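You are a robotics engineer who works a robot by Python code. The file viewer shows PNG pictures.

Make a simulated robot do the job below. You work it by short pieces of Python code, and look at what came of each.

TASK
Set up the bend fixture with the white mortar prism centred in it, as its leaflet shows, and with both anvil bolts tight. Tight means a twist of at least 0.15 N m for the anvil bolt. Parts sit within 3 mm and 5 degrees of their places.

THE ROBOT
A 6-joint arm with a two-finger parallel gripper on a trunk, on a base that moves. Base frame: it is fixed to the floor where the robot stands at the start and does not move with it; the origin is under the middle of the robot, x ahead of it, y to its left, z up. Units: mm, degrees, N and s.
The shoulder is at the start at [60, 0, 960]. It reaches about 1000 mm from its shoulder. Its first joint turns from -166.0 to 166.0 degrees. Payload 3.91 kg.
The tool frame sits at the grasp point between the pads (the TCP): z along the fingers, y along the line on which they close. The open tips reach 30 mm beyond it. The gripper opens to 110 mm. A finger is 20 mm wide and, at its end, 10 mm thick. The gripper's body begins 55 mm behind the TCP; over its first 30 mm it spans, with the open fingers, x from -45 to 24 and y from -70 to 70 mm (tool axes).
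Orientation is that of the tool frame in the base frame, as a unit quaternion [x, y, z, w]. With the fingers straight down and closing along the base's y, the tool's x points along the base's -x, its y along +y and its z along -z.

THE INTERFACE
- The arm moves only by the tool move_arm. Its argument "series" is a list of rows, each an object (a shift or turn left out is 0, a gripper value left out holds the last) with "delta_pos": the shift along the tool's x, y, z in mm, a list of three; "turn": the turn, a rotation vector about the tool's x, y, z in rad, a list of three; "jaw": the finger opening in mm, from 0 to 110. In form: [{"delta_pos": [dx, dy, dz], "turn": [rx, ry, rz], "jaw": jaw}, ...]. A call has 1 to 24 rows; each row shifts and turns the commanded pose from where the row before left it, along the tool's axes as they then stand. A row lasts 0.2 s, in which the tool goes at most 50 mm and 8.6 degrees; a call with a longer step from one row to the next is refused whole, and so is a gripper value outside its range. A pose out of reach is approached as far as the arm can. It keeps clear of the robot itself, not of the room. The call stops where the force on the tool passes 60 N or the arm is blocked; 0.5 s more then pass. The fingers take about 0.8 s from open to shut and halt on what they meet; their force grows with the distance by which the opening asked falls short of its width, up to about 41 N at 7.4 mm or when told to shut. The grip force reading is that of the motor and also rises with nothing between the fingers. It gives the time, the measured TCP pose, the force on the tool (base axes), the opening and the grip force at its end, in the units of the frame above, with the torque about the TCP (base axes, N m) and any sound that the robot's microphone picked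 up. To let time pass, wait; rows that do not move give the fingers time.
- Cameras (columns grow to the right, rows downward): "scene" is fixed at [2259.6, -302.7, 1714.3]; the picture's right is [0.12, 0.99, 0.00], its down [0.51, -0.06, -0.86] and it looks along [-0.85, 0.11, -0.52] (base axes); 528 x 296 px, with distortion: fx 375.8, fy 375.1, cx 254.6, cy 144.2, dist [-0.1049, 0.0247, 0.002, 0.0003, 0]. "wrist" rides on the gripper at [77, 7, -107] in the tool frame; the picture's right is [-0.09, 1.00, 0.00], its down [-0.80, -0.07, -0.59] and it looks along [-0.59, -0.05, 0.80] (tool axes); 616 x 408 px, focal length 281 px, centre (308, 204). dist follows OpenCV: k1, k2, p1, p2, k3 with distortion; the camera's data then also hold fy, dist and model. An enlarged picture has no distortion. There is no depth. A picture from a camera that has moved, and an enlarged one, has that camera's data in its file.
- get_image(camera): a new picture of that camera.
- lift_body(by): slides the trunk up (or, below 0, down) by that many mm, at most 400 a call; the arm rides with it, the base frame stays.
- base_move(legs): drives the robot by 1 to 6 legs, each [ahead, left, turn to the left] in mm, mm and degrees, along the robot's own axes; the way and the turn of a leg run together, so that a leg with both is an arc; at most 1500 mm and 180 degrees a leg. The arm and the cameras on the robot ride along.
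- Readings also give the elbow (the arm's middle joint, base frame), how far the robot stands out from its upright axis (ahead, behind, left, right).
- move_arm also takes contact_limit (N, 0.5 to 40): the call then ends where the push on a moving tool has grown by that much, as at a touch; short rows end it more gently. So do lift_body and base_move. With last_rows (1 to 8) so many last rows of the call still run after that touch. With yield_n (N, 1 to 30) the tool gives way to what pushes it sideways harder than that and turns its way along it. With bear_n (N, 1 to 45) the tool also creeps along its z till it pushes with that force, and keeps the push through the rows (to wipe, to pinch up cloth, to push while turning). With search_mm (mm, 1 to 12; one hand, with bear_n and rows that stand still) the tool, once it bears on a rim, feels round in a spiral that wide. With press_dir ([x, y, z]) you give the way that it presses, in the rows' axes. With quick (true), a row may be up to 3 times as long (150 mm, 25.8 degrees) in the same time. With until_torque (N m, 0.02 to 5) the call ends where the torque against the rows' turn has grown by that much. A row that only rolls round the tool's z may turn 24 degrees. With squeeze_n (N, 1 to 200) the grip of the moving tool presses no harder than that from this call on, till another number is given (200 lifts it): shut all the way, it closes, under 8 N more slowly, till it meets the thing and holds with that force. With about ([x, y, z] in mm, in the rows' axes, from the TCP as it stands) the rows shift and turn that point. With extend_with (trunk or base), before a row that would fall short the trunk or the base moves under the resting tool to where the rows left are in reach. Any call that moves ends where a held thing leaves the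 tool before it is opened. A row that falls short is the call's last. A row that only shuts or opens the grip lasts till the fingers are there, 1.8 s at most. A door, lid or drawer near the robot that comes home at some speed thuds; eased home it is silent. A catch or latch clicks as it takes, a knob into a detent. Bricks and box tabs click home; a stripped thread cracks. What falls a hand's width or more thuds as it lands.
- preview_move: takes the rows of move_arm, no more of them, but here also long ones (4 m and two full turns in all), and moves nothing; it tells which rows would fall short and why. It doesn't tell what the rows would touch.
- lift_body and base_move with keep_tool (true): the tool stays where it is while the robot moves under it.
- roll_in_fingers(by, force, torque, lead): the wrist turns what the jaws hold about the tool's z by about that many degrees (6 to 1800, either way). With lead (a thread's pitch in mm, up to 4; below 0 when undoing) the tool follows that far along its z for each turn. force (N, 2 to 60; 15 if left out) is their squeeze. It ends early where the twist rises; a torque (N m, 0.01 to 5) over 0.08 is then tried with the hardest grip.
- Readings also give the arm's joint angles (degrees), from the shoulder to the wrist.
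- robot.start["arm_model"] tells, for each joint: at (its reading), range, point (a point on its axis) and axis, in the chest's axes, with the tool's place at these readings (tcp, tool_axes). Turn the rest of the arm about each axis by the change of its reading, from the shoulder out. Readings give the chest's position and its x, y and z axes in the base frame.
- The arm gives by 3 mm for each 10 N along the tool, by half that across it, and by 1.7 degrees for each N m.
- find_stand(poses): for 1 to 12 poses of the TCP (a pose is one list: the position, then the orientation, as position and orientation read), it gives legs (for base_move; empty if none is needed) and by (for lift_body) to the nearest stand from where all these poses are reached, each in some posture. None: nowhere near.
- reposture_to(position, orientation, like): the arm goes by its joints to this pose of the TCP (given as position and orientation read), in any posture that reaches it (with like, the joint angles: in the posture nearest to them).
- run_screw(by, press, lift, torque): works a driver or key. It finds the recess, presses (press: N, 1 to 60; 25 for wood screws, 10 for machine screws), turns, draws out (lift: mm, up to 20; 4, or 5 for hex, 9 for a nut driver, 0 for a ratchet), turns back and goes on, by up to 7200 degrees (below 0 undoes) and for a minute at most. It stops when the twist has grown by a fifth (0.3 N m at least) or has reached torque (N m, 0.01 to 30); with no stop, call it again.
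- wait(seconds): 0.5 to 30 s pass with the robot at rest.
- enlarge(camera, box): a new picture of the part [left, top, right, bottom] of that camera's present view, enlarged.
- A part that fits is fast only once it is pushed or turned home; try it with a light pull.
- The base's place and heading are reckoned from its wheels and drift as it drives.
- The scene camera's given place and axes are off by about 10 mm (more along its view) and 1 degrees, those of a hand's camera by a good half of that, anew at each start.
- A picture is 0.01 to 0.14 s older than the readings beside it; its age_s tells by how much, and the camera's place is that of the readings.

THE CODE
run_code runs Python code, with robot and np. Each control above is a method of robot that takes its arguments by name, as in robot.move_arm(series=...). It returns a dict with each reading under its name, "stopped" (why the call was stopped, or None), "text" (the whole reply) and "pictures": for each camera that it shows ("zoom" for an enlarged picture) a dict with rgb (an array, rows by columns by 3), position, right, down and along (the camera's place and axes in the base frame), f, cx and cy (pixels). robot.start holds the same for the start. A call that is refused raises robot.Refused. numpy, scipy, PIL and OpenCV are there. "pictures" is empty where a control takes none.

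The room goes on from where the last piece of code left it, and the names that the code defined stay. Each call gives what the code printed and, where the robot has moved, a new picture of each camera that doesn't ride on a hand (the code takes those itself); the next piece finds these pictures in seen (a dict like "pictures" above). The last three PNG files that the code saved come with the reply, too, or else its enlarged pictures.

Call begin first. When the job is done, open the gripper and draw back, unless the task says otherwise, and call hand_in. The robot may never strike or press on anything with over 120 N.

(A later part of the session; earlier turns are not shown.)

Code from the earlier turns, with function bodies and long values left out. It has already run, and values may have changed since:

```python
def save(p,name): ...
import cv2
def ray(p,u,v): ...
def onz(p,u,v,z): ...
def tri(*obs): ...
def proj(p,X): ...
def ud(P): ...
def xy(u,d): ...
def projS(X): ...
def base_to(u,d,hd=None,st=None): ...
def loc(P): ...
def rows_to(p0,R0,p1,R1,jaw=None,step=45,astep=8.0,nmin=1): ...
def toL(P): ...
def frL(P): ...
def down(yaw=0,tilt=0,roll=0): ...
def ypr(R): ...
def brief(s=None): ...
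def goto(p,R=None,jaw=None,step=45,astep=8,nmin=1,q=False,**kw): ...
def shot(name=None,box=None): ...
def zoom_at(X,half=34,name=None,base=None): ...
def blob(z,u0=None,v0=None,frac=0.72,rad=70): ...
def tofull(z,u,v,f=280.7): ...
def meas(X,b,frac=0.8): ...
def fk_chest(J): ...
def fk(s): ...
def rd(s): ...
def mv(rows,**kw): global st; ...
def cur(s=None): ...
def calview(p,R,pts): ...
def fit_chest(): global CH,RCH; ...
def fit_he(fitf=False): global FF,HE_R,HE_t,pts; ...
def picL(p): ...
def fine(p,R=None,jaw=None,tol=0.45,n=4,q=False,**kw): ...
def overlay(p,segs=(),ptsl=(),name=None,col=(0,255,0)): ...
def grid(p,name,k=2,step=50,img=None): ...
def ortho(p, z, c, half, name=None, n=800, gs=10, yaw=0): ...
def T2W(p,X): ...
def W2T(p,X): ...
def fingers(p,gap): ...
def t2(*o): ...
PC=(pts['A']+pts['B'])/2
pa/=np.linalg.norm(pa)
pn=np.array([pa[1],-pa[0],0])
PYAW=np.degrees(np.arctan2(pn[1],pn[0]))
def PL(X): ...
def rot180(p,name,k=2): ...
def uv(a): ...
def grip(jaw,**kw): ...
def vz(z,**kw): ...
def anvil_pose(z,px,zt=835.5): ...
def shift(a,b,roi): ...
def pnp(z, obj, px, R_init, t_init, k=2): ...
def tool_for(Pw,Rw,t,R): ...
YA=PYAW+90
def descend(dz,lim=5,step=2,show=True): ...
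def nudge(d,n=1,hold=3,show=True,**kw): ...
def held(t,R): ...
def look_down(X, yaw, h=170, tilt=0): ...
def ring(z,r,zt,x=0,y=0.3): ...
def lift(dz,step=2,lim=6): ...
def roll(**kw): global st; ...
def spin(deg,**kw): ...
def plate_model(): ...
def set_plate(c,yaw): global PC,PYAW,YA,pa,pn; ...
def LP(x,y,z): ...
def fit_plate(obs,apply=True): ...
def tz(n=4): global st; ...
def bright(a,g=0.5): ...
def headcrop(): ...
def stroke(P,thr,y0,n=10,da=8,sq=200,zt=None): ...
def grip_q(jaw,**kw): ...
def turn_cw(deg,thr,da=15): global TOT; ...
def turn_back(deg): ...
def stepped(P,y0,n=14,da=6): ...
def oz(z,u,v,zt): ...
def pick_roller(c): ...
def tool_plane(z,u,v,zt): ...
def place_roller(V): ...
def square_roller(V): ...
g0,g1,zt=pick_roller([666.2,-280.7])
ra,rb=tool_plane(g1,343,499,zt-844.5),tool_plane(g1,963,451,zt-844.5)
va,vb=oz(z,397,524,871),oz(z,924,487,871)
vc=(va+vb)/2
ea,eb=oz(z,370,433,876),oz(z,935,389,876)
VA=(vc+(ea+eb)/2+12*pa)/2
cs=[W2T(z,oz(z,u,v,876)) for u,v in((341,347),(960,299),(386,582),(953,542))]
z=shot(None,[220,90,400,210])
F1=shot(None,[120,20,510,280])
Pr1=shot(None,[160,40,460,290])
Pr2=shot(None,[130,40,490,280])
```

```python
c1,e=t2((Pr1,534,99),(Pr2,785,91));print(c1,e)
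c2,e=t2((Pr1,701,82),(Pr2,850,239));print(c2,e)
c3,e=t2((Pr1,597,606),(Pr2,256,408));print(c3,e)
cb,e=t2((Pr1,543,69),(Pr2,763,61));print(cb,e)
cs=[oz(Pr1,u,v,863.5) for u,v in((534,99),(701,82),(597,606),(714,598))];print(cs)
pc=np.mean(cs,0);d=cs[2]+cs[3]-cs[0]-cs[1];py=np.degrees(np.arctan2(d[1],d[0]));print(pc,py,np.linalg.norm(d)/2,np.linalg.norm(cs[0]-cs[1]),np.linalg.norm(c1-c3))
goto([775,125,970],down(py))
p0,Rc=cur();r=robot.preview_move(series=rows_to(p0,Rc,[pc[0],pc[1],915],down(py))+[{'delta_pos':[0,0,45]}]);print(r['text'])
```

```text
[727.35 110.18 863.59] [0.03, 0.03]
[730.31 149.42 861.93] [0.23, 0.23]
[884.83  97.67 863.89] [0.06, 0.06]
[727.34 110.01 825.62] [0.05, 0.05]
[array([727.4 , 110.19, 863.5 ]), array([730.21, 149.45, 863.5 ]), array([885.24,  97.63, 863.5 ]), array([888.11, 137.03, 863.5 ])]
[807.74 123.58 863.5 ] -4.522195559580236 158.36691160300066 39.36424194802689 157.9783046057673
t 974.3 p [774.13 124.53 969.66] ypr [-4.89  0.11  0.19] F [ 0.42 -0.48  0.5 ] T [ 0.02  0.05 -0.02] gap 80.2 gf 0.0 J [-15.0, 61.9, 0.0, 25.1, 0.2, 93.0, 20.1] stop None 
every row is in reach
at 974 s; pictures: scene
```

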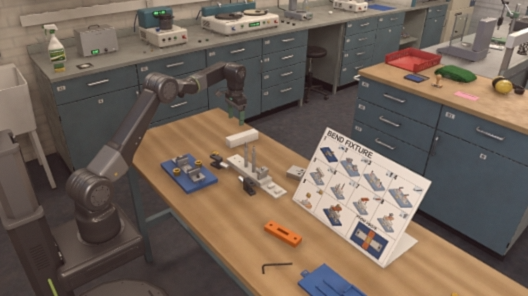

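```python
goto([pc[0],pc[1],915],down(py),jaw=62,step=20);fine([pc[0],pc[1],910],down(py))
z=shot(None,[160,0,460,290]);print([oz for oz in ()])
grid(z,'a.png',img=overlay(z,[[cs[0],cs[1],cs[3],cs[2],cs[0]]]))
goto([pc[0],pc[1],868],down(py),step=8,contact_limit=5);fine([pc[0],pc[1],866],down(py))
grip(0,squeeze_n=200);st=robot.wait(seconds=1);brief()
G0=shot(None,[160,0,460,200])
for d in (1,1,1,2):
    mv([{'delta_pos':[0,0,-d]},{},{},{}]);brief()
G1=shot(None,[160,0,460,200]);grid(G1,'b.png')
```

```text
t 975.8 p [808.48 122.88 914.07] ypr [-4.41 -0.12 -0.16] F [-0.1  -0.76  0.5 ] T [0.   0.   0.02] gap 62.2 gf 0.1 J [-14.3, 70.6, 0.0, 16.3, -0.2, 93.0, 18.9] stop None 
t 978.2 p [807.99 124.11 910.18] ypr [-4.41  0.07 -0.22] F [-0.48  0.17 -0.1 ] T [-0.01  0.01  0.04] gap 62.2 gf 0.1 J [-14.4, 70.8, 0.0, 16.5, -0.2, 92.8, 19.0] stop None 
[]
t 980.6 p [807.21 122.69 869.48] ypr [-4.71  0.29  0.12] F [ 0.1   0.17 -0.2 ] T [ 0.03 -0.02  0.02] gap 62.2 gf 0.1 J [-14.2, 72.0, 0.0, 20.4, 0.2, 87.8, 19.1] stop None 
t 982.9 p [806.89 124.58 864.16] ypr [-4.7  -0.15  0.07] F [-0.23  0.6  -0.2 ] T [0.02 0.02 0.04] gap 62.2 gf 0.1 J [-14.4, 71.9, 0.0, 21.5, 0.0, 86.4, 19.3] stop None 
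t 984.0 p [807.25 124.67 866.03] ypr [-4.3  -0.15  0.06] F [-0.81  0.07  0.58] T [ 0.06  0.23 -0.02] gap 39.9 gf 41.0 J [-14.4, 71.9, 0.0, 21.2, 0.0, 86.7, 18.9] stop None 
t 985.0 p [807.01 124.61 864.78] ypr [-4.3  -0.15  0.06] F [-0.44  0.24  1.02] T [ 0.01 -0.14 -0.03] gap 39.9 gf 40.6 J [-14.4, 71.9, 0.0, 21.4, 0.0, 86.5, 18.9] stop None 
t 985.9 p [807.15 123.29 864.85] ypr [-4.3  -0.25  0.1 ] F [-1.09  0.72 -1.24] T [-0.01 -0.16 -0.01] gap 39.9 gf 40.9 J [-14.3, 71.8, 0.0, 21.6, 0.0, 86.3, 18.8] stop None 
t 986.8 p [807.4  124.71 865.47] ypr [-4.4  -0.34  0.13] F [-0.26 -0.61 -1.85] T [-0.02 -0.16 -0.04] gap 39.9 gf 40.3 J [-14.4, 71.8, 0.0, 21.5, 0.0, 86.3, 19.0] stop None 
t 987.7 p [807.14 123.66 866.54] ypr [-4.31 -0.02  0.13] F [-0.41  0.3  -3.69] T [ 0.03 -0.02  0.02] gap 39.9 gf 40.7 J [-14.3, 71.9, 0.0, 21.1, 0.1, 86.9, 18.8] stop None 
t 988.6 p [807.16 123.3  868.58] ypr [-4.4  -0.06  0.03] F [-0.14 -0.21 -5.47] T [0.   0.04 0.04] gap 39.9 gf 40.3 J [-14.3, 71.8, 0.0, 21.0, 0.0, 87.1, 18.9] stop None
at 989 s; pictures: scene, a.png, b.png
```

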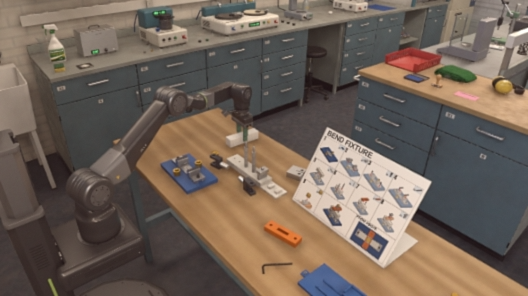

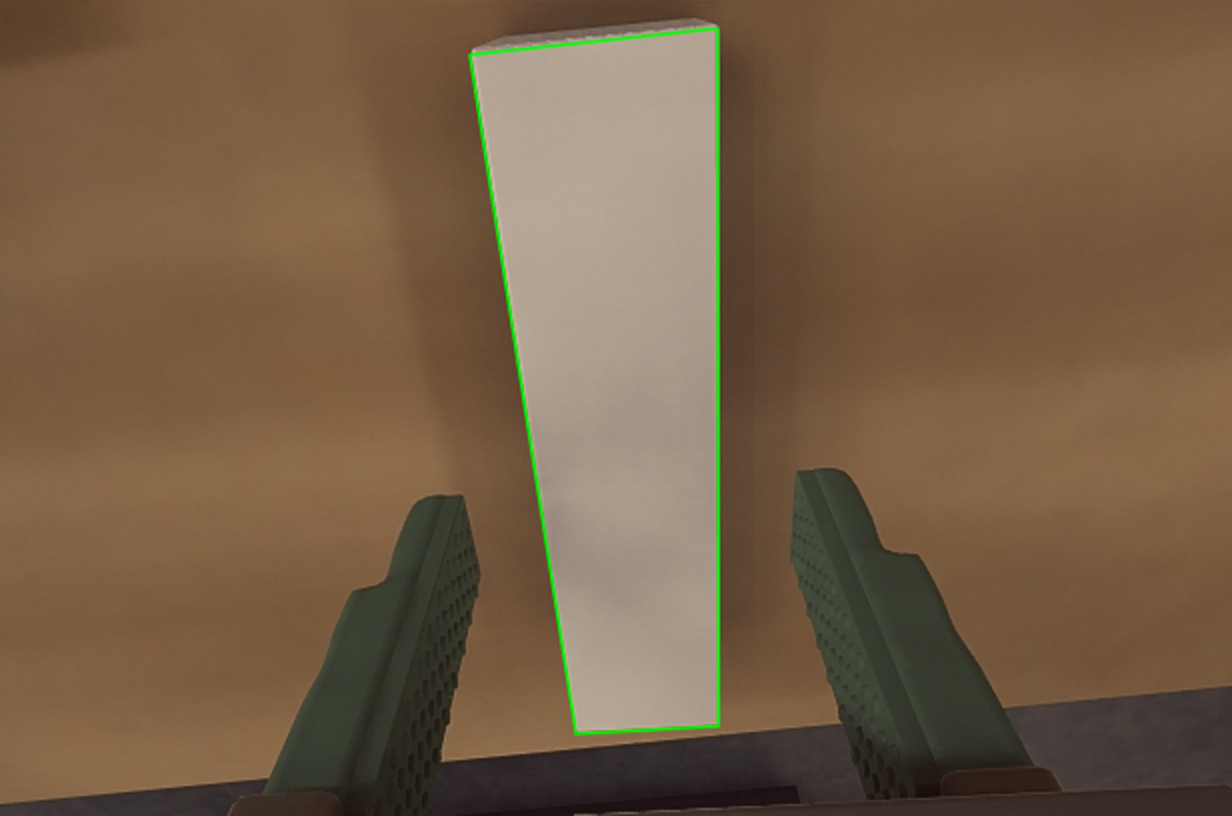

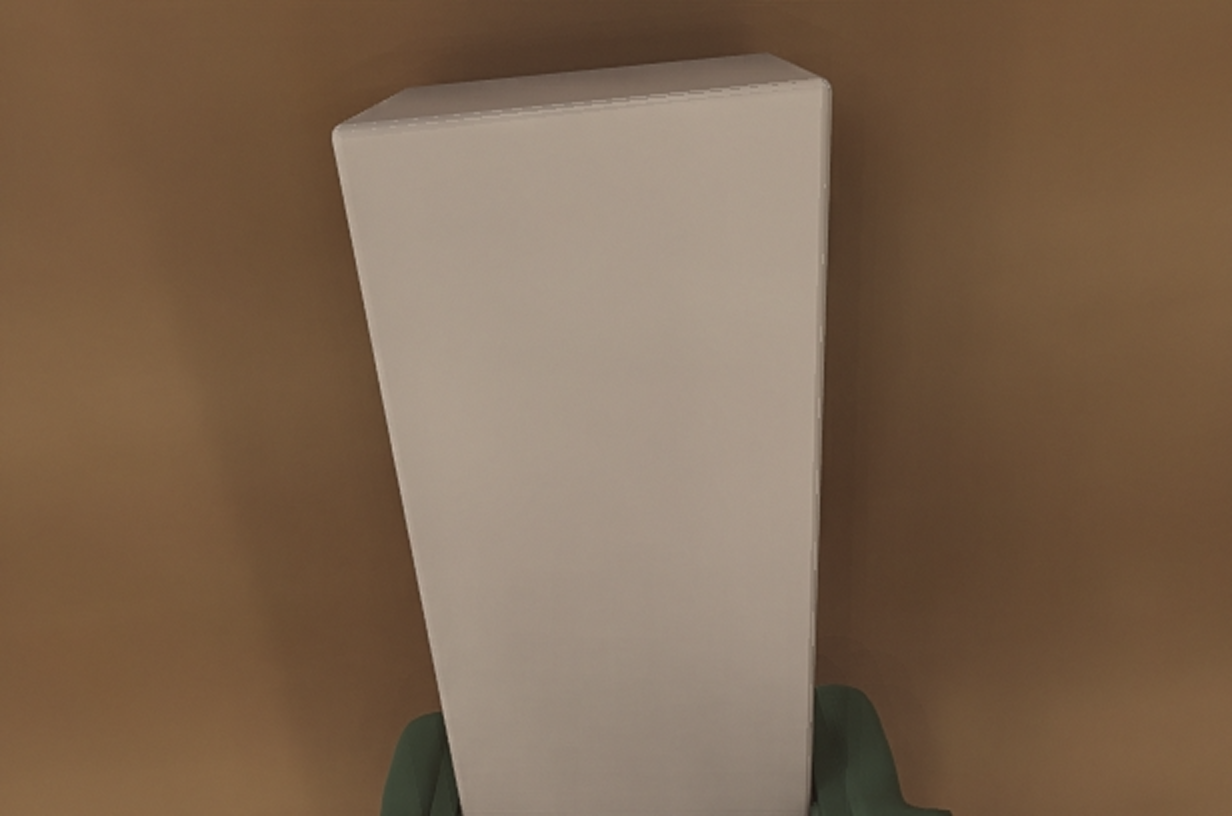

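```python
for ztl in (0.5,1.5,2.5):
    a,b=tool_plane(G1,333,133,ztl),tool_plane(G1,831,82,ztl);c,d=tool_plane(G1,463,815,ztl),tool_plane(G1,810,815,ztl);print(ztl,a,b,c,d)
print(tool_plane(G1,407,88,41.5),tool_plane(G1,768,53,41.5))
vz(880,step=3);goto([790,130,905],down(py),step=5);z=shot(None,[160,0,460,200]);print(shift(G1,z,(150,20,440,100)))
goto([640,160,945],down(10),step=10,astep=2);z=shot(None,[160,0,460,200]);print(shift(G1,z,(150,20,440,100)))
goto([540,130,945],down(YA),step=10,astep=3);z=shot(None,[160,0,460,200]);print(shift(G1,z,(150,20,440,100)))
set_plate(PC-0.9*pa,PYAW)
goto([PC[0],PC[1],945],down(YA),step=8);mv([{},{}]);brief()
z=shot();grid(z,'a.png',img=overlay(z,plate_model()))
z=shot(None,[160,0,460,200]);grid(z,'b.png',img=overlay(z,plate_model()))
```

```text
0.5 [ 78.08 -18.7    0.5 ] [78.22 19.87  0.5 ] [ 12.54 -18.91   0.5 ] [ 9.42 19.74  0.5 ]
1.5 [ 78.01 -18.91   1.5 ] [78.15 20.03  1.5 ] [ 11.84 -19.13   1.5 ] [ 8.69 19.89  1.5 ]
2.5 [ 77.94 -19.13   2.5 ] [78.08 20.18  2.5 ] [ 11.14 -19.35   2.5 ] [ 7.97 20.05  2.5 ]
[ 78.6  -18.78  41.5 ] [78.51 19.53 41.5 ]
t 990.0 p [807.41 123.35 882.63] ypr [-4.4  -0.06  0.03] F [ 0.29  0.29 -5.8 ] T [-0.03 -0.01  0.  ] gap 39.9 gf 40.8 J [-14.3, 71.3, 0.0, 19.8, 0.0, 88.8, 18.9] stop None 
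t 991.5 p [789.47 129.3  903.33] ypr [-4.4   0.04 -0.  ] F [ 0.26 -0.15 -6.  ] T [0.01 0.01 0.01] gap 39.9 gf 40.8 J [-15.1, 67.0, 0.0, 25.4, 0.0, 87.6, 19.7] stop None 
(0, 0, 0.96)
t 995.1 p [641.15 161.62 943.92] ypr [ 9.76 -0.   -0.18] F [-0.63 -0.09 -5.6 ] T [-0.02  0.    0.01] gap 39.9 gf 41.0 J [-21.9, 44.5, 0.0, 62.4, -0.2, 73.1, 12.4] stop None 
(0, 0, 0.94)
t 1001.1 p [539.27 129.47 944.73] ypr [87.57 -0.24  0.15] F [ 0.35 -0.2  -5.7 ] T [-0.02  0.   -0.02] gap 39.9 gf 41.0 J [-22.7, 32.0, 0.0, 83.6, 0.3, 64.4, -64.8] stop None 
(0, 0, 0.77)
t 1004.4 p [466.26  47.47 945.79] ypr [87.5   0.13  0.42] F [ 0.01  0.81 -5.2 ] T [-0.03  0.02 -0.02] gap 39.9 gf 41.7 J [-16.0, 22.2, 0.0, 98.3, 0.0, 59.9, -71.3] stop None 
t 1004.9 p [467.05  46.97 945.58] ypr [87.5   0.13  0.42] F [ 0.05  0.05 -5.77] T [-0.01  0.01 -0.02] gap 39.9 gf 40.5 J [-15.9, 22.3, 0.0, 98.2, 0.0, 59.9, -71.4] stop None
at 1005 s; pictures: scene, a.png, b.png
```

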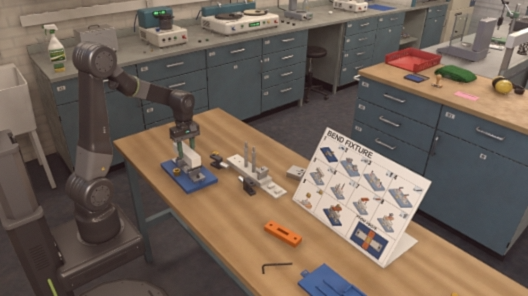

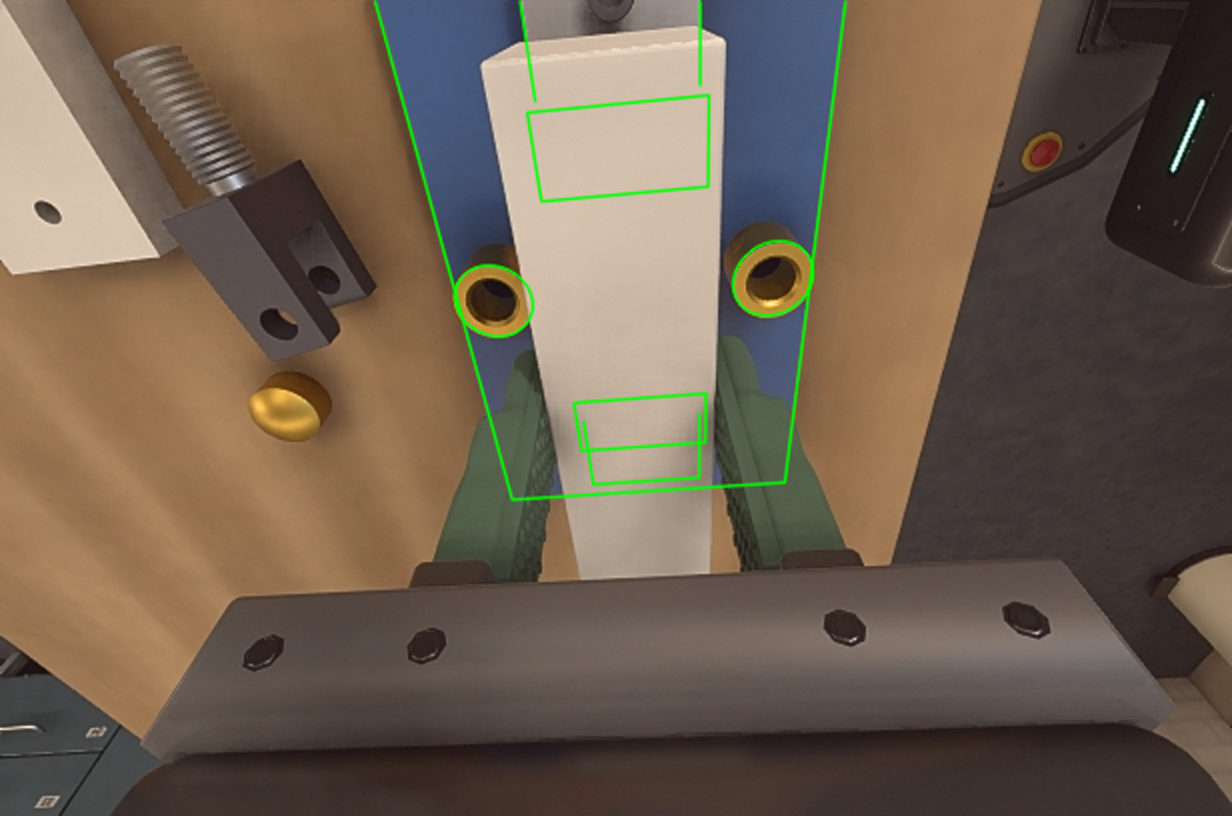

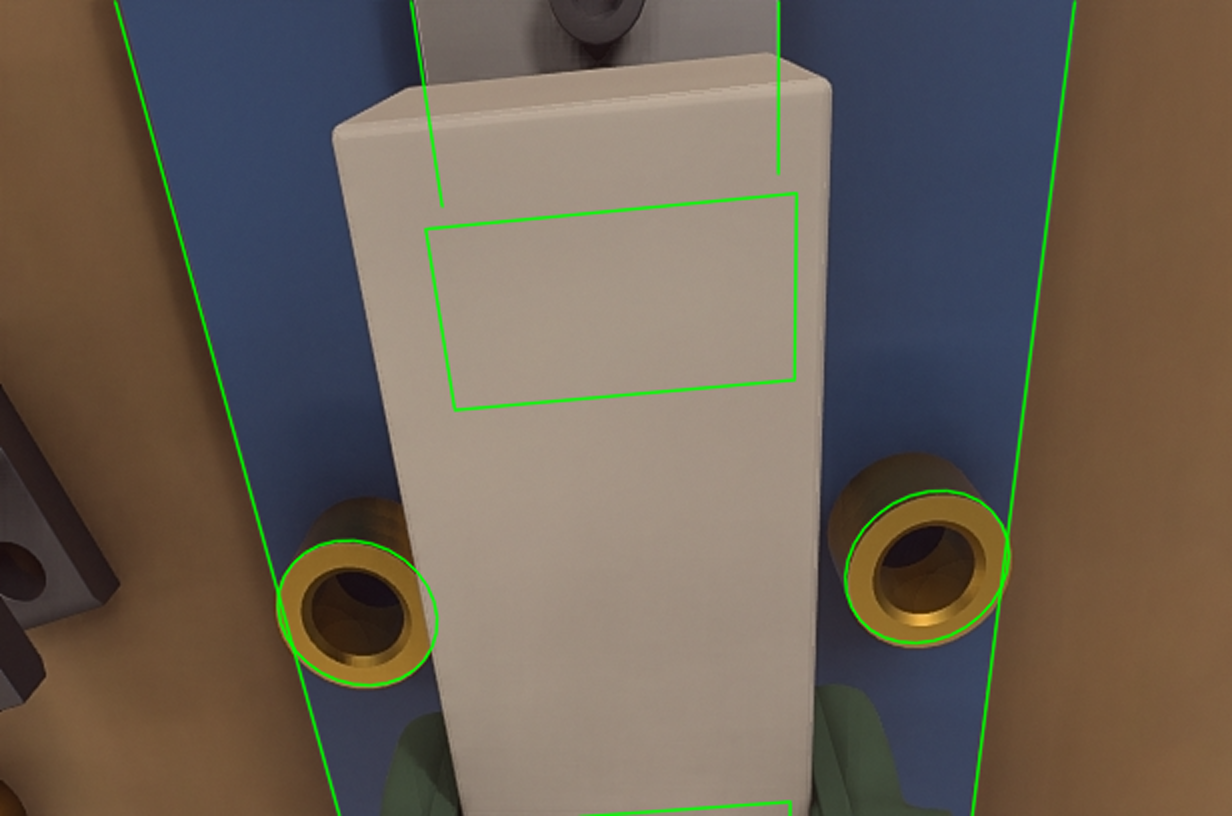

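```python
f,n_=oz(z,357,615,862.5),oz(z,928,571,862.5);m=(f+n_)/2;print(m,PL(m),np.linalg.norm(f-n_),np.degrees(np.arctan2(*(f-n_)[[1,0]])))
tP=np.array([-0.9,0.45,0])
Cc=(m+PC)/2
t=np.r_[Cc[:2],0]-down(YA).apply(tP)
goto(t+[0,0,931],down(YA),step=3);fine(t+[0,0,929],down(YA),tol=0.35,n=5)
z=shot(None,[160,0,460,200]);grid(z,'b.png',img=overlay(z,plate_model()[-1:]+plate_model()[3:4]))
```

```text
[464.96  47.17 862.5 ] [ -0.13   0.12 862.5 ] 100.44557407048276 -2.6000553176000807
t 1006.2 p [465.46  46.62 931.19] ypr [87.51  0.09 -0.2 ] F [ 0.68  0.18 -6.5 ] T [0.02 0.05 0.01] gap 39.9 gf 41.3 J [-16.0, 23.2, 0.0, 99.9, -0.2, 56.7, -71.2] stop None 
t 1009.3 p [465.64  46.88 929.04] ypr [87.55 -0.18 -0.22] F [ 0.32  0.16 -4.9 ] T [-0.01 -0.01  0.  ] gap 39.9 gf 40.9 J [-15.9, 23.4, 0.0, 100.0, 0.1, 56.3, -71.5] stop None
at 1009 s; pictures: scene, b.png
```

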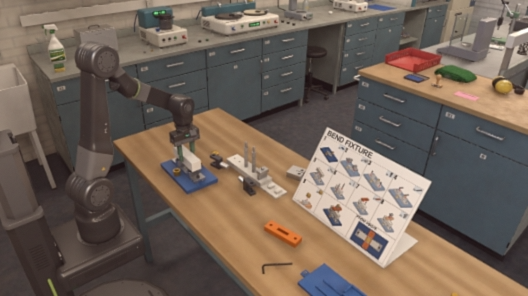

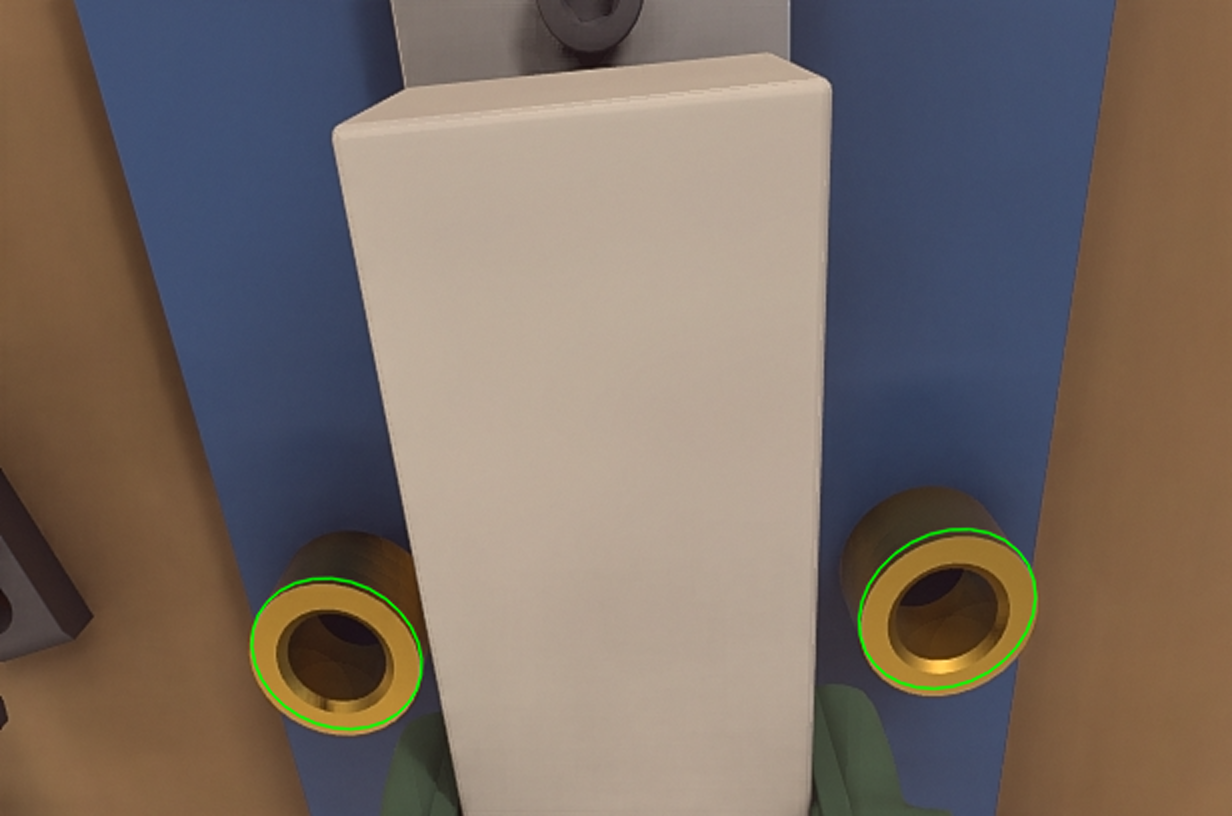

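```python
f,n_=oz(z,336,661,862.5),oz(z,949,618,862.5);m=(f+n_)/2;e=W2T(z,m)-tP;print(e,np.linalg.norm(f-n_),np.degrees(np.arctan2(*(f-n_)[[1,0]])))
mv([{'delta_pos':[float(e[0]*0.6),float(e[1]*0.6),0]},{}])
descend(8,lim=4,step=0.7);mv([{},{},{}]);brief()
for i in range(4):
    if st['mean force'][2]>-1.2: break
    nudge([0,0,-0.5])
z=shot(None,[160,0,460,200]);grid(z,'b.png',img=overlay(z,plate_model()[-1:]+plate_model()[3:4]))
```

```text
[-0.01  0.49 66.54] 100.8769621006571 -2.5526355368599556
STOPPED: stopped in row 7: the force on the tool changed by as much as was asked; the commanded pose now lies on the row's line, as far along as the tool got
t 1011.7 p [465.91  46.85 926.07] ypr [87.53 -0.27  0.02] F [-0.04 -0.67 -4.6 ] T [ 0.04  0.   -0.06] gap 39.9 gf 41.0 J [-15.8, 23.8, 0.0, 100.0, 0.3, 56.1, -71.7] stop stopped in row 7: the force on the tool changed by as much as was asked; the commanded pose now lies on the row's line, as far along as the tool got 
t 1012.4 p [465.56  46.75 926.3 ] ypr [87.43 -0.3  -0.07] F [ 0.1  -0.32 -4.36] T [ 0.05  0.01 -0.04] gap 39.9 gf 41.2 J [-15.8, 23.7, 0.0, 100.1, 0.3, 56.0, -71.6] stop None 
t 1013.3 p [465.56  46.75 926.3 ] ypr [87.43 -0.3  -0.07] F [-0.17  0.27 -4.59] T [ 0.03 -0.03  0.  ] gap 39.9 gf 41.2 J [-15.8, 23.7, 0.0, 100.1, 0.3, 56.0, -71.6] stop None 
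t 1014.2 p [465.71  46.48 926.39] ypr [87.49 -0.22 -0.1 ] F [ 1.7  -0.29 -1.61] T [ 0.02 -0.03 -0.04] gap 39.9 gf 41.2 J [-15.8, 23.7, 0.0, 100.1, 0.2, 56.0, -71.6] stop None 
t 1015.1 p [465.56  46.75 926.3 ] ypr [87.43 -0.3  -0.07] F [ 1.5  -0.36 -1.59] T [ 0.08 -0.    0.  ] gap 39.9 gf 41.1 J [-15.8, 23.7, 0.0, 100.1, 0.3, 56.0, -71.6] stop None 
t 1016.0 p [465.62  47.18 926.39] ypr [87.49 -0.22 -0.1 ] F [ 0.58 -2.49  1.45] T [ 0.01  0.04 -0.01] gap 39.9 gf 40.8 J [-15.9, 23.7, 0.0, 100.1, 0.2, 56.0, -71.5] stop None
at 1016 s; pictures: scene, b.png
```

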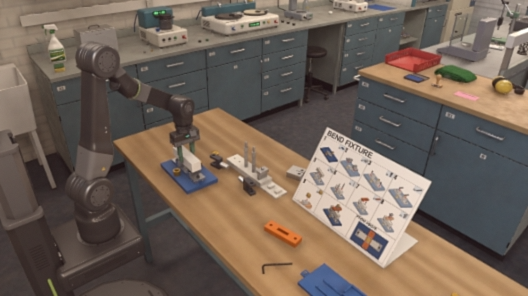

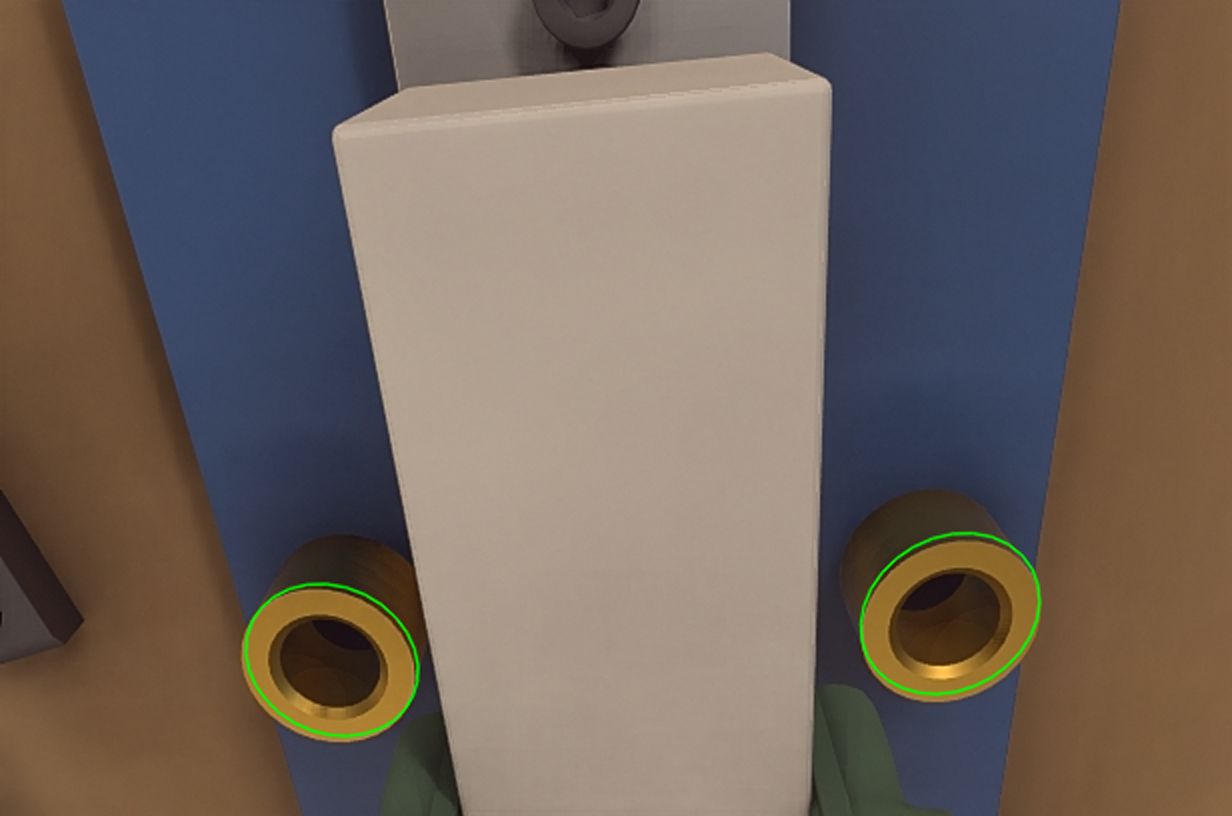

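```python
grip(46);grip(60);lift(45,5,5)
p,R=look_down(np.r_[PC[:2],924],PYAW,200,20);print(p)
goto([PC[0],PC[1],1000],down(PYAW),jaw=110);goto(p,R);fine(p,R)
F2=shot(None,[110,0,500,260]);grid(F2,'a.png',img=overlay(F2,[[LP(x,y,924.3) for x,y in((-20,-80),(20,-80),(20,80),(-20,80),(-20,-80))]]+plate_model()[-1:]+plate_model()[3:4]+plate_model()[:1]))
```

```text
t 1017.6 p [465.83  47.55 926.07] ypr [87.43 -0.27  0.02] F [-0.19 -0.22 -0.55] T [ 0.01  0.02 -0.02] gap 45.8 gf 0.2 J [-15.9, 23.8, 0.0, 100.0, 0.3, 56.1, -71.5] stop None 
t 1018.6 p [465.91  46.85 926.07] ypr [87.43 -0.27  0.02] F [0.11 0.28 0.  ] T [ 0.   -0.01  0.03] gap 59.6 gf 0.2 J [-15.8, 23.8, 0.0, 100.0, 0.3, 56.1, -71.6] stop None 
t 1021.6 p [465.85  46.56 968.58] ypr [87.51 -0.2   0.  ] F [ 0.12 -0.19 -1.  ] T [-0.03  0.02  0.  ] gap 59.6 gf 0.1 J [-15.8, 20.0, 0.0, 96.8, 0.2, 63.1, -71.6] stop None 
[509.64  41.37 997.38]
t 1024.4 p [ 465.1    47.05 1000.54] ypr [-2.5   0.13 -0.03] F [ 0.37  0.24 -0.4 ] T [ 0.   -0.01  0.  ] gap 110.1 gf 0.0 J [-16.0, 17.6, 0.0, 94.0, 0.0, 68.5, 18.7] stop None 
t 1025.4 p [507.96  41.18 997.  ] ypr [-2.47 19.69 -0.02] F [0.86 0.08 0.  ] T [ 0.01  0.02 -0.01] gap 110.1 gf 0.0 J [-11.5, 31.7, 0.0, 75.9, 4.7, 91.5, 13.5] stop None 
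t 1027.9 p [509.82  41.97 998.18] ypr [-2.46 19.96 -0.22] F [-0.24 -0.21  0.7 ] T [ 0.01 -0.01  0.  ] gap 110.1 gf 0.1 J [-11.6, 32.0, 0.0, 75.3, 4.6, 92.1, 13.6] stop None
at 1028 s; pictures: scene, a.png
```

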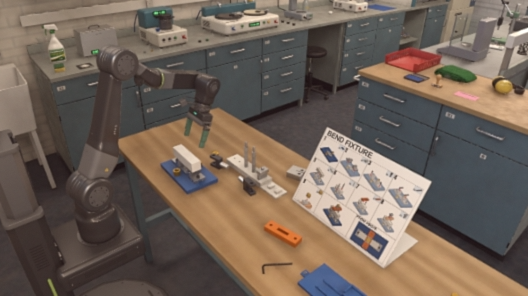

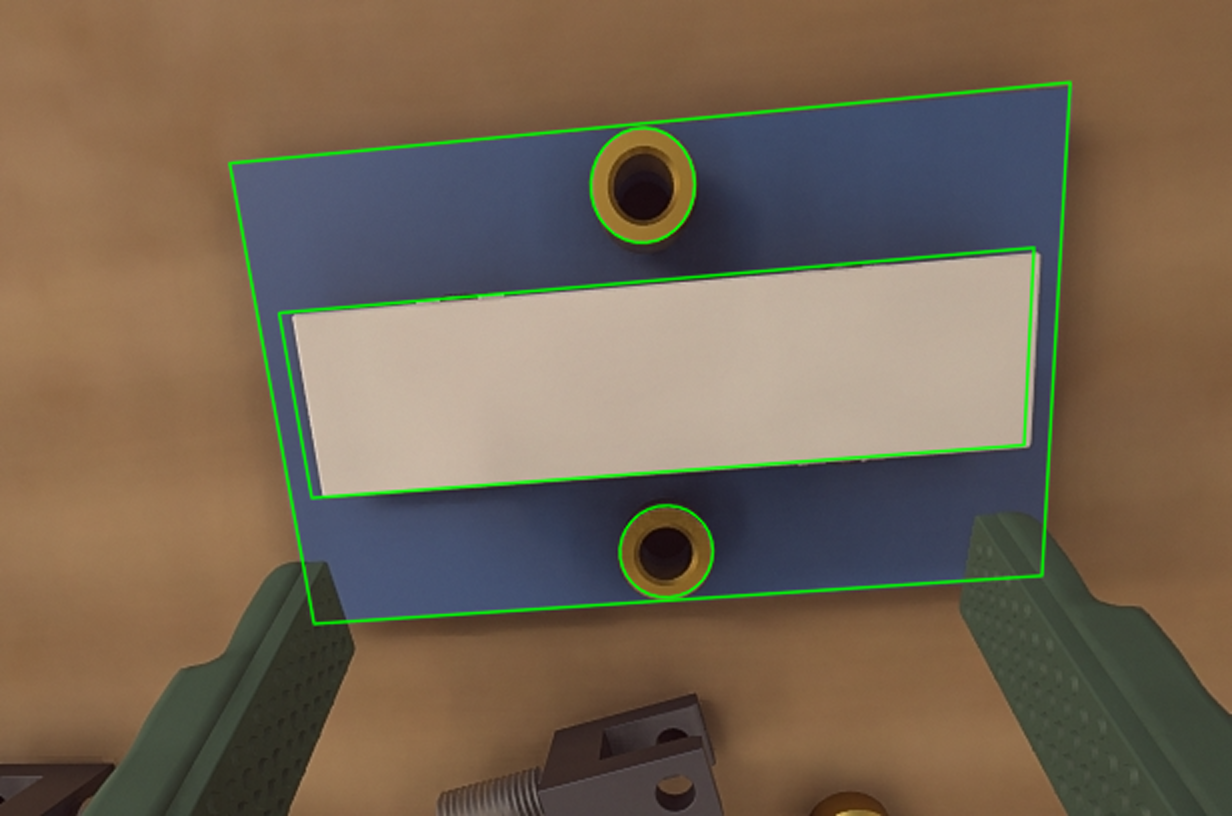

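```python
cs=[PL(oz(F2,u,v,924)) for u,v in((292,316),(1041,253),(323,496),(1031,446))];print(cs,np.mean(cs,0))
print(PL(oz(F2,643,186,862.5)),PL(oz(F2,666,552,862.5)))
goto([420,46,990],down(PYAW,-20));fine([400,46,960],down(PYAW,-25))
F3=shot(None,[110,30,500,290]);grid(F3,'a.png')
```

```text
[array([-19.09, -77.33, 924.  ]), array([-18.81,  81.71, 924.  ]), array([ 19.88, -77.35, 924.  ]), array([ 20.44,  81.71, 924.  ])] [  0.61   2.19 924.  ]
[-49.93   0.24 862.5 ] [ 50.12   0.05 862.5 ]
t 1029.3 p [419.52  44.94 989.57] ypr [ -2.45 -19.8    0.36] F [-0.09  0.63  0.  ] T [0.04 0.02 0.  ] gap 110.1 gf 0.1 J [-22.1, 5.0, 0.0, 114.6, -11.6, 42.7, 32.0] stop None 
t 1031.6 p [400.93  47.35 959.42] ypr [ -2.38 -24.45  -0.09] F [ 0.79  0.35 -0.4 ] T [-0.04  0.   -0.01] gap 110.1 gf 0.0 J [-25.2, 4.8, 0.0, 124.2, -22.2, 31.0, 44.9] stop None
at 1032 s; pictures: scene, a.png
```

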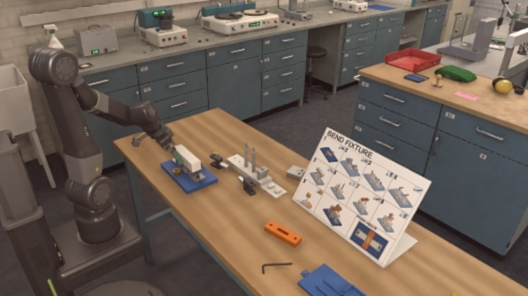

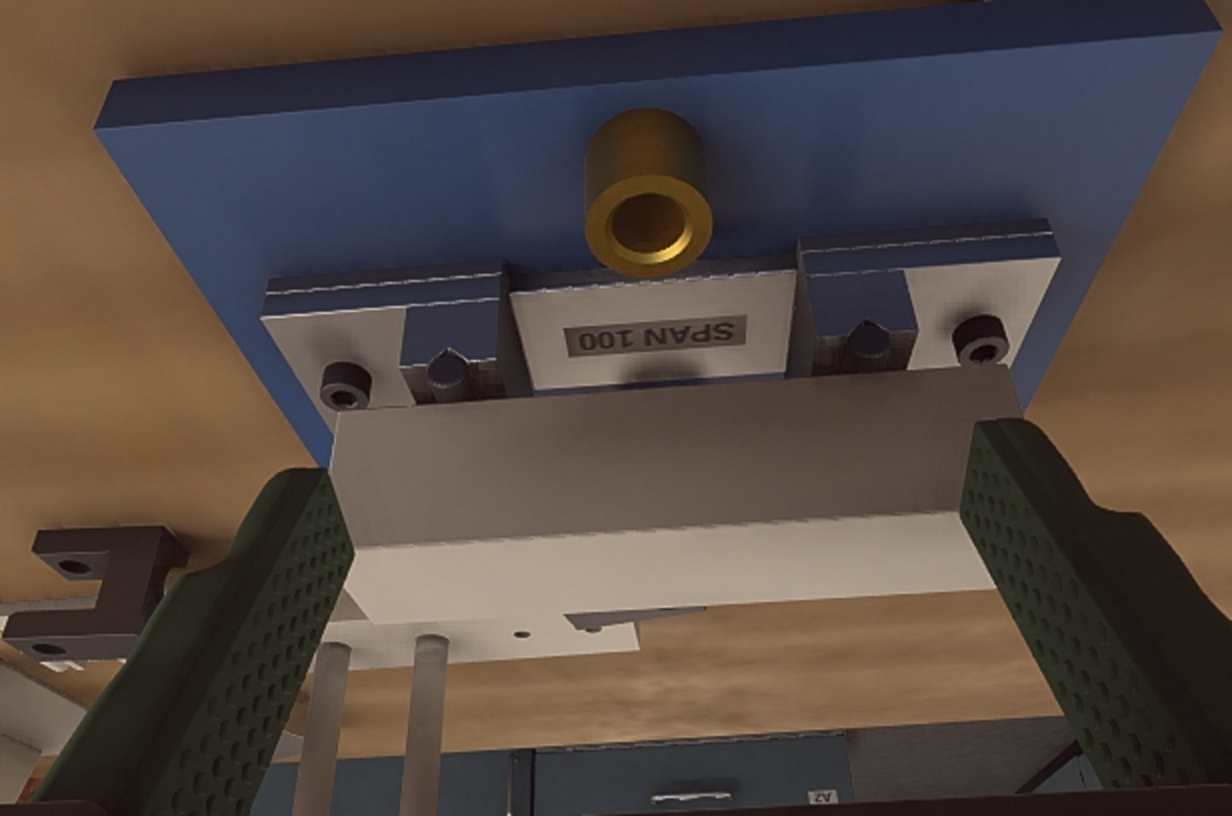

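```python
def onplane(z,u,v,x):
    o,d=ray(z,u/2-.25,v/2-.25);P0=PC+x*pn;return PL(o+d*((P0-o)@pn)/(d@pn))
a,b=onplane(F3,338,412,-19.4),onplane(F3,1007,364,-19.4);print('prism bottom',a,b,(a+b)/2)
for n,p1,p2 in [('foot',(262,319),(1060,257)),('wall out',(400,366),(917,331)),('wall in',(497,359),(816,338)),('V',(447,348),(866,319))]:
    a,b=onplane(F3,*p1,-25),onplane(F3,*p2,-25);print(n,a,b,(a+b)/2)
```

```text
prism bottom [-19.4  -77.45 883.53] [-19.4   81.91 883.82] [-19.4    2.23 883.67]
foot [-25.   -98.67 856.39] [-25.    99.19 856.83] [-25.     0.26 856.61]
wall out [-25.   -61.19 875.43] [-25.   61.4 876.7] [-25.     0.1  876.07]
wall in [-25.   -37.55 875.54] [-25.    38.1  876.51] [-25.     0.27 876.03]
V [-25.   -50.02 870.85] [-25.    50.44 871.83] [-25.     0.21 871.34]
at 1032 s; pictures: none, as the robot has not moved
```

```python
goto([440,46,1000],down(PYAW));c=LP(0.5,2,0);goto([c[0],c[1],985],down(YA),jaw=60)
goto([c[0],c[1],930],down(YA),step=8,contact_limit=4);fine([c[0],c[1],927],down(YA),tol=0.35,n=5)
grip(0,squeeze_n=200);st=robot.wait(seconds=1);brief()
BX=[160,0,460,200]
z0=shot(None,BX);grid(z0,'a.png')
for d in (1,1,1,1): mv([{'delta_pos':[0,0,-d]},{}])
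brief()
def bush(z):
    # centres of the brass rings' top faces
    out=[]
    for s in (1,-1):
        u,v=proj(z,LP(s*50,0,862.5));a=z['rgb'].astype(float)
        m=((a[...,0]>120)&(a[...,0]-a[...,2]>70)).astype(np.uint8)
        yy,xx=np.mgrid[:m.shape[0],:m.shape[1]];m[(xx-u)**2+(yy-v)**2>56**2]=0
        cs,_=cv2.findContours(m,cv2.RETR_EXTERNAL,cv2.CHAIN_APPROX_NONE);c=max(cs,key=cv2.contourArea)
        e=cv2.fitEllipse(c);out.append((e[0],e[1]))
    return out
def bush_tool(z):
    b=bush(z);r=[]
    for (u,v),_ in b:
        o,d=ray(z,u,v);r.append((W2T(z,o),z['Rt'].inv().apply(d)))
    # depth from the known 100 mm spacing
    p=[d/d[2] for o,d in r];k=100/np.linalg.norm(p[0]-p[1]);P=[r[0][0]+k*q for q in p]
    return (P[0]+P[1])/2,np.degrees(np.arctan2(*(P[1]-P[0])[:2])),b
print(bush_tool(z0));z1=shot(None,BX);print(bush_tool(z1))
```

```text
t 1032.8 p [ 440.22   45.27 1001.08] ypr [-2.28 -0.18  0.27] F [-0.08 -0.53  0.7 ] T [0.01 0.02 0.  ] gap 110.1 gf 0.1 J [-16.7, 14.3, 0.0, 97.9, 0.2, 67.5, 19.1] stop None 
t 1035.5 p [465.88  49.22 985.95] ypr [87.52  0.32  0.14] F [ 0.6   0.23 -0.2 ] T [-0.03 -0.03  0.02] gap 60.0 gf 0.0 J [-16.4, 18.8, 0.0, 95.2, -0.3, 66.2, -70.8] stop None 
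t 1038.2 p [466.04  48.86 930.57] ypr [87.8  -0.03 -0.06] F [0.41 0.11 0.4 ] T [-0.03  0.04 -0.02] gap 60.0 gf 0.0 J [-16.2, 23.4, 0.0, 99.7, 0.0, 56.8, -71.4] stop None 
t 1041.4 p [466.49  48.27 926.83] ypr [87.8  -0.03 -0.06] F [0.22 0.57 0.7 ] T [-0.01 -0.01  0.02] gap 60.0 gf 0.0 J [-16.1, 23.8, 0.0, 99.9, 0.0, 56.2, -71.5] stop None 
t 1042.6 p [466.46  48.99 927.52] ypr [87.8  -0.07 -0.15] F [ 1.19 -0.09  1.05] T [ 0.02 -0.02 -0.01] gap 39.9 gf 41.4 J [-16.2, 23.7, 0.0, 99.9, 0.0, 56.2, -71.4] stop None 
t 1043.6 p [466.46  48.99 927.52] ypr [87.8  -0.07 -0.15] F [ 2.32 -0.32  1.82] T [ 0.01 -0.03  0.03] gap 39.9 gf 40.8 J [-16.2, 23.7, 0.0, 99.9, 0.0, 56.2, -71.4] stop None 
t 1045.6 p [466.72  48.33 929.17] ypr [87.8  -0.03 -0.06] F [ 0.7  -0.18 -4.7 ] T [-0.03  0.02  0.04] gap 39.9 gf 40.9 J [-16.1, 23.6, 0.0, 99.7, 0.0, 56.6, -71.5] stop None 
(array([ 2.5 ,  1.39, 63.26]), np.float64(-0.4335092426695682), [((165.8282012939453, 324.97039794921875), (73.1635971069336, 88.43572998046875)), ((477.5163879394531, 304.0814514160156), (75.13011932373047, 92.66990661621094))])
(array([ 2.01,  1.74, 64.94]), np.float64(-0.394609343315898), [((168.23681640625, 323.9216613769531), (72.64388275146484, 87.32793426513672)), ((477.220458984375, 302.9966735839844), (74.09127807617188, 91.51068115234375))])
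at 1046 s; pictures: scene, a.png
```

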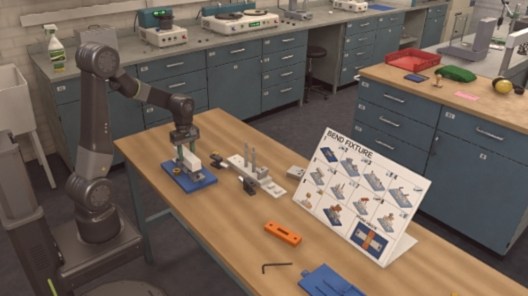

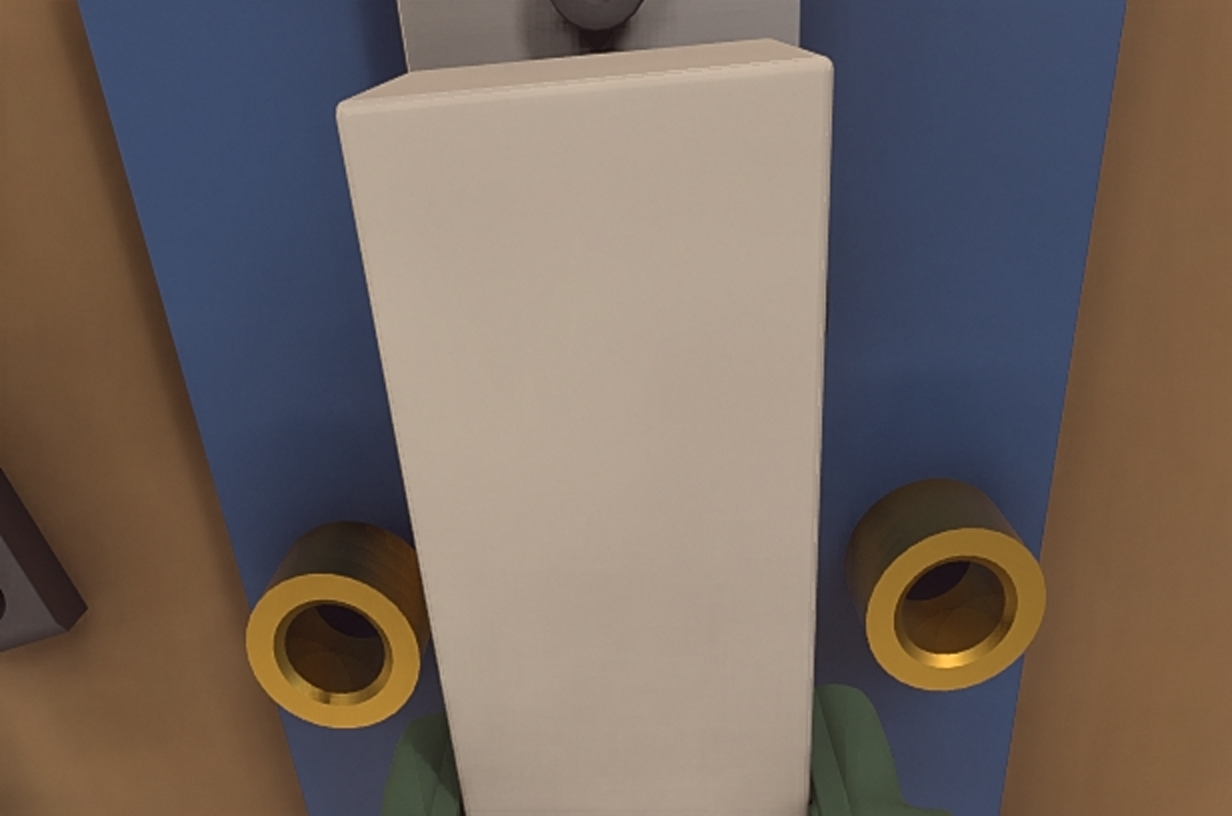

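```python
mv([{'delta_pos':[0,0,-1]},{}])
tg=np.array([0.5,0.7])
for i in range(5):
    m,a,_=bush_tool(shot(None,BX));e=m[:2]-tg;print(m,a)
    if np.linalg.norm(e)<0.35: break
    mv([{'delta_pos':[float(e[0]*0.8),float(e[1]*0.8),0]},{}])
descend(8,lim=4,step=0.6);mv([{},{},{}]);brief();print(bush_tool(shot(None,BX))[:2])
```

```text
[ 2.4   2.82 65.85] -0.39535500077368907
[ 0.78  0.55 66.18] -0.3750315761784234
STOPPED: stopped in row 12: the force on the tool changed by as much as was asked; the commanded pose now lies on the row's line, as far along as the tool got
t 1049.7 p [465.27  46.47 927.27] ypr [87.8  -0.03 -0.06] F [0.69 0.98 0.9 ] T [-0.   -0.02  0.01] gap 39.9 gf 40.5 J [-15.9, 23.6, 0.0, 100.1, 0.0, 56.2, -71.7] stop stopped in row 12: the force on the tool changed by as much as was asked; the commanded pose now lies on the row's line, as far along as the tool got 
t 1050.3 p [464.84  47.06 927.49] ypr [87.8  -0.06 -0.15] F [1.52 0.6  2.08] T [-0.01 -0.06  0.03] gap 39.9 gf 41.6 J [-16.0, 23.5, 0.0, 100.2, 0.0, 56.1, -71.6] stop None 
(array([ 0.69, -0.12, 63.3 ]), np.float64(-0.4413380982685791))
at 1050 s; pictures: scene, 1468_zoom.png, 1470_zoom.png, 1473_zoom.png
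```

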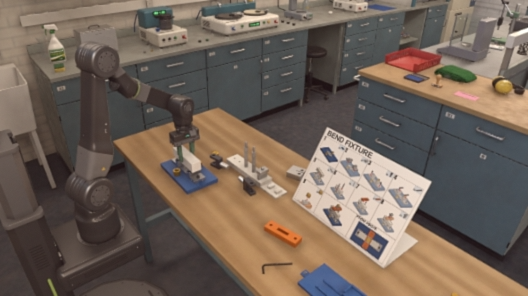

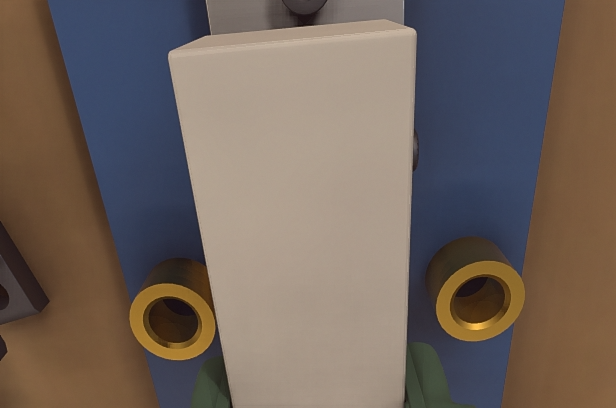

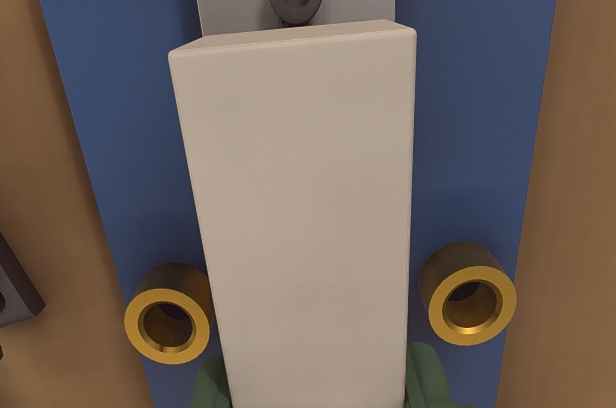

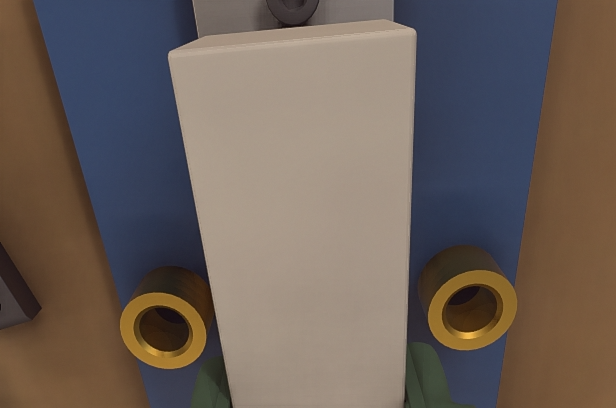

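```python
grip(46);grip(60);lift(45,5,5)
p,R=look_down(np.r_[PC[:2],924],PYAW,200,20)
goto([PC[0],PC[1],1000],down(PYAW),jaw=110);goto(p,R);fine(p,R)
def prism_model(): return [[LP(x,y,924) for x,y in((-20,-80),(20,-80),(20,80),(-20,80),(-20,-80))]]
F2=shot(None,[110,0,500,260]);grid(F2,'a.png',img=overlay(F2,prism_model()+plate_model()[-1:]+plate_model()[3:4]+plate_model()[:1]))
goto([560,-20,1040],down(0),jaw=34);goto([668,-80,1030],down(0));fine([668,-80,1015],down(0))
Po1=shot(None,[190,40,430,230]);grid(Po1,'b.png')
```

```text
t 1051.7 p [464.5   46.96 927.49] ypr [87.7  -0.03 -0.06] F [0.68 0.21 0.39] T [-0.01 -0.    0.  ] gap 45.6 gf 0.0 J [-16.0, 23.5, 0.0, 100.2, 0.0, 56.2, -71.5] stop None 
t 1052.9 p [464.82  47.78 927.97] ypr [87.8  -0.03 -0.06] F [0.06 0.09 0.09] T [ 0.01  0.   -0.03] gap 59.4 gf 0.0 J [-16.1, 23.5, 0.0, 100.1, 0.0, 56.3, -71.5] stop None 
t 1055.2 p [464.43  47.65 972.09] ypr [87.8  -0.    0.04] F [ 0.01  0.22 -0.2 ] T [-0.01 -0.02 -0.01] gap 59.4 gf 0.1 J [-16.1, 19.6, 0.0, 96.7, 0.0, 63.7, -71.5] stop None 
t 1058.0 p [ 465.64   45.76 1000.4 ] ypr [-2.6   0.23 -0.06] F [-0.03 -0.45 -0.1 ] T [0. 0. 0.] gap 110.1 gf 0.1 J [-15.8, 17.7, 0.0, 93.9, 0.0, 68.6, 18.6] stop None 
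t 1059.1 p [506.89  41.78 999.06] ypr [-2.26 19.74 -0.24] F [ 0.52 -0.3  -0.4 ] T [ 0.03 -0.05  0.02] gap 110.1 gf 0.1 J [-11.7, 31.5, 0.0, 75.9, 4.5, 91.8, 13.5] stop None 
t 1061.9 p [509.73  42.33 998.01] ypr [-2.13 20.18 -0.06] F [0.6  0.23 0.3 ] T [-0.04  0.01  0.  ] gap 110.1 gf 0.2 J [-11.6, 32.1, 0.0, 75.2, 4.7, 92.3, 13.3] stop None 
t 1063.6 p [ 559.41  -19.66 1038.99] ypr [-0.08  0.23 -0.11] F [-0.61 -0.45 -0.3 ] T [-0.02 -0.01 -0.01] gap 33.8 gf 0.0 J [-5.3, 26.8, 0.0, 74.9, -0.1, 78.5, 5.6] stop None 
t 1064.7 p [ 671.45  -81.17 1030.98] ypr [-0.11 -0.16  0.1 ] F [-0.17  0.1   0.2 ] T [-0.02 -0.02 -0.01] gap 33.8 gf 0.2 J [1.6, 42.3, 0.0, 51.7, 0.1, 85.8, -1.3] stop None 
t 1067.3 p [ 666.8   -80.36 1016.43] ypr [-0.17  0.05 -0.29] F [-0.29  0.29  0.2 ] T [0.01 0.01 0.  ] gap 33.8 gf 0.0 J [1.4, 42.2, 0.0, 54.3, -0.3, 83.5, -1.0] stop None
at 1067 s; pictures: scene, a.png, b.png
```

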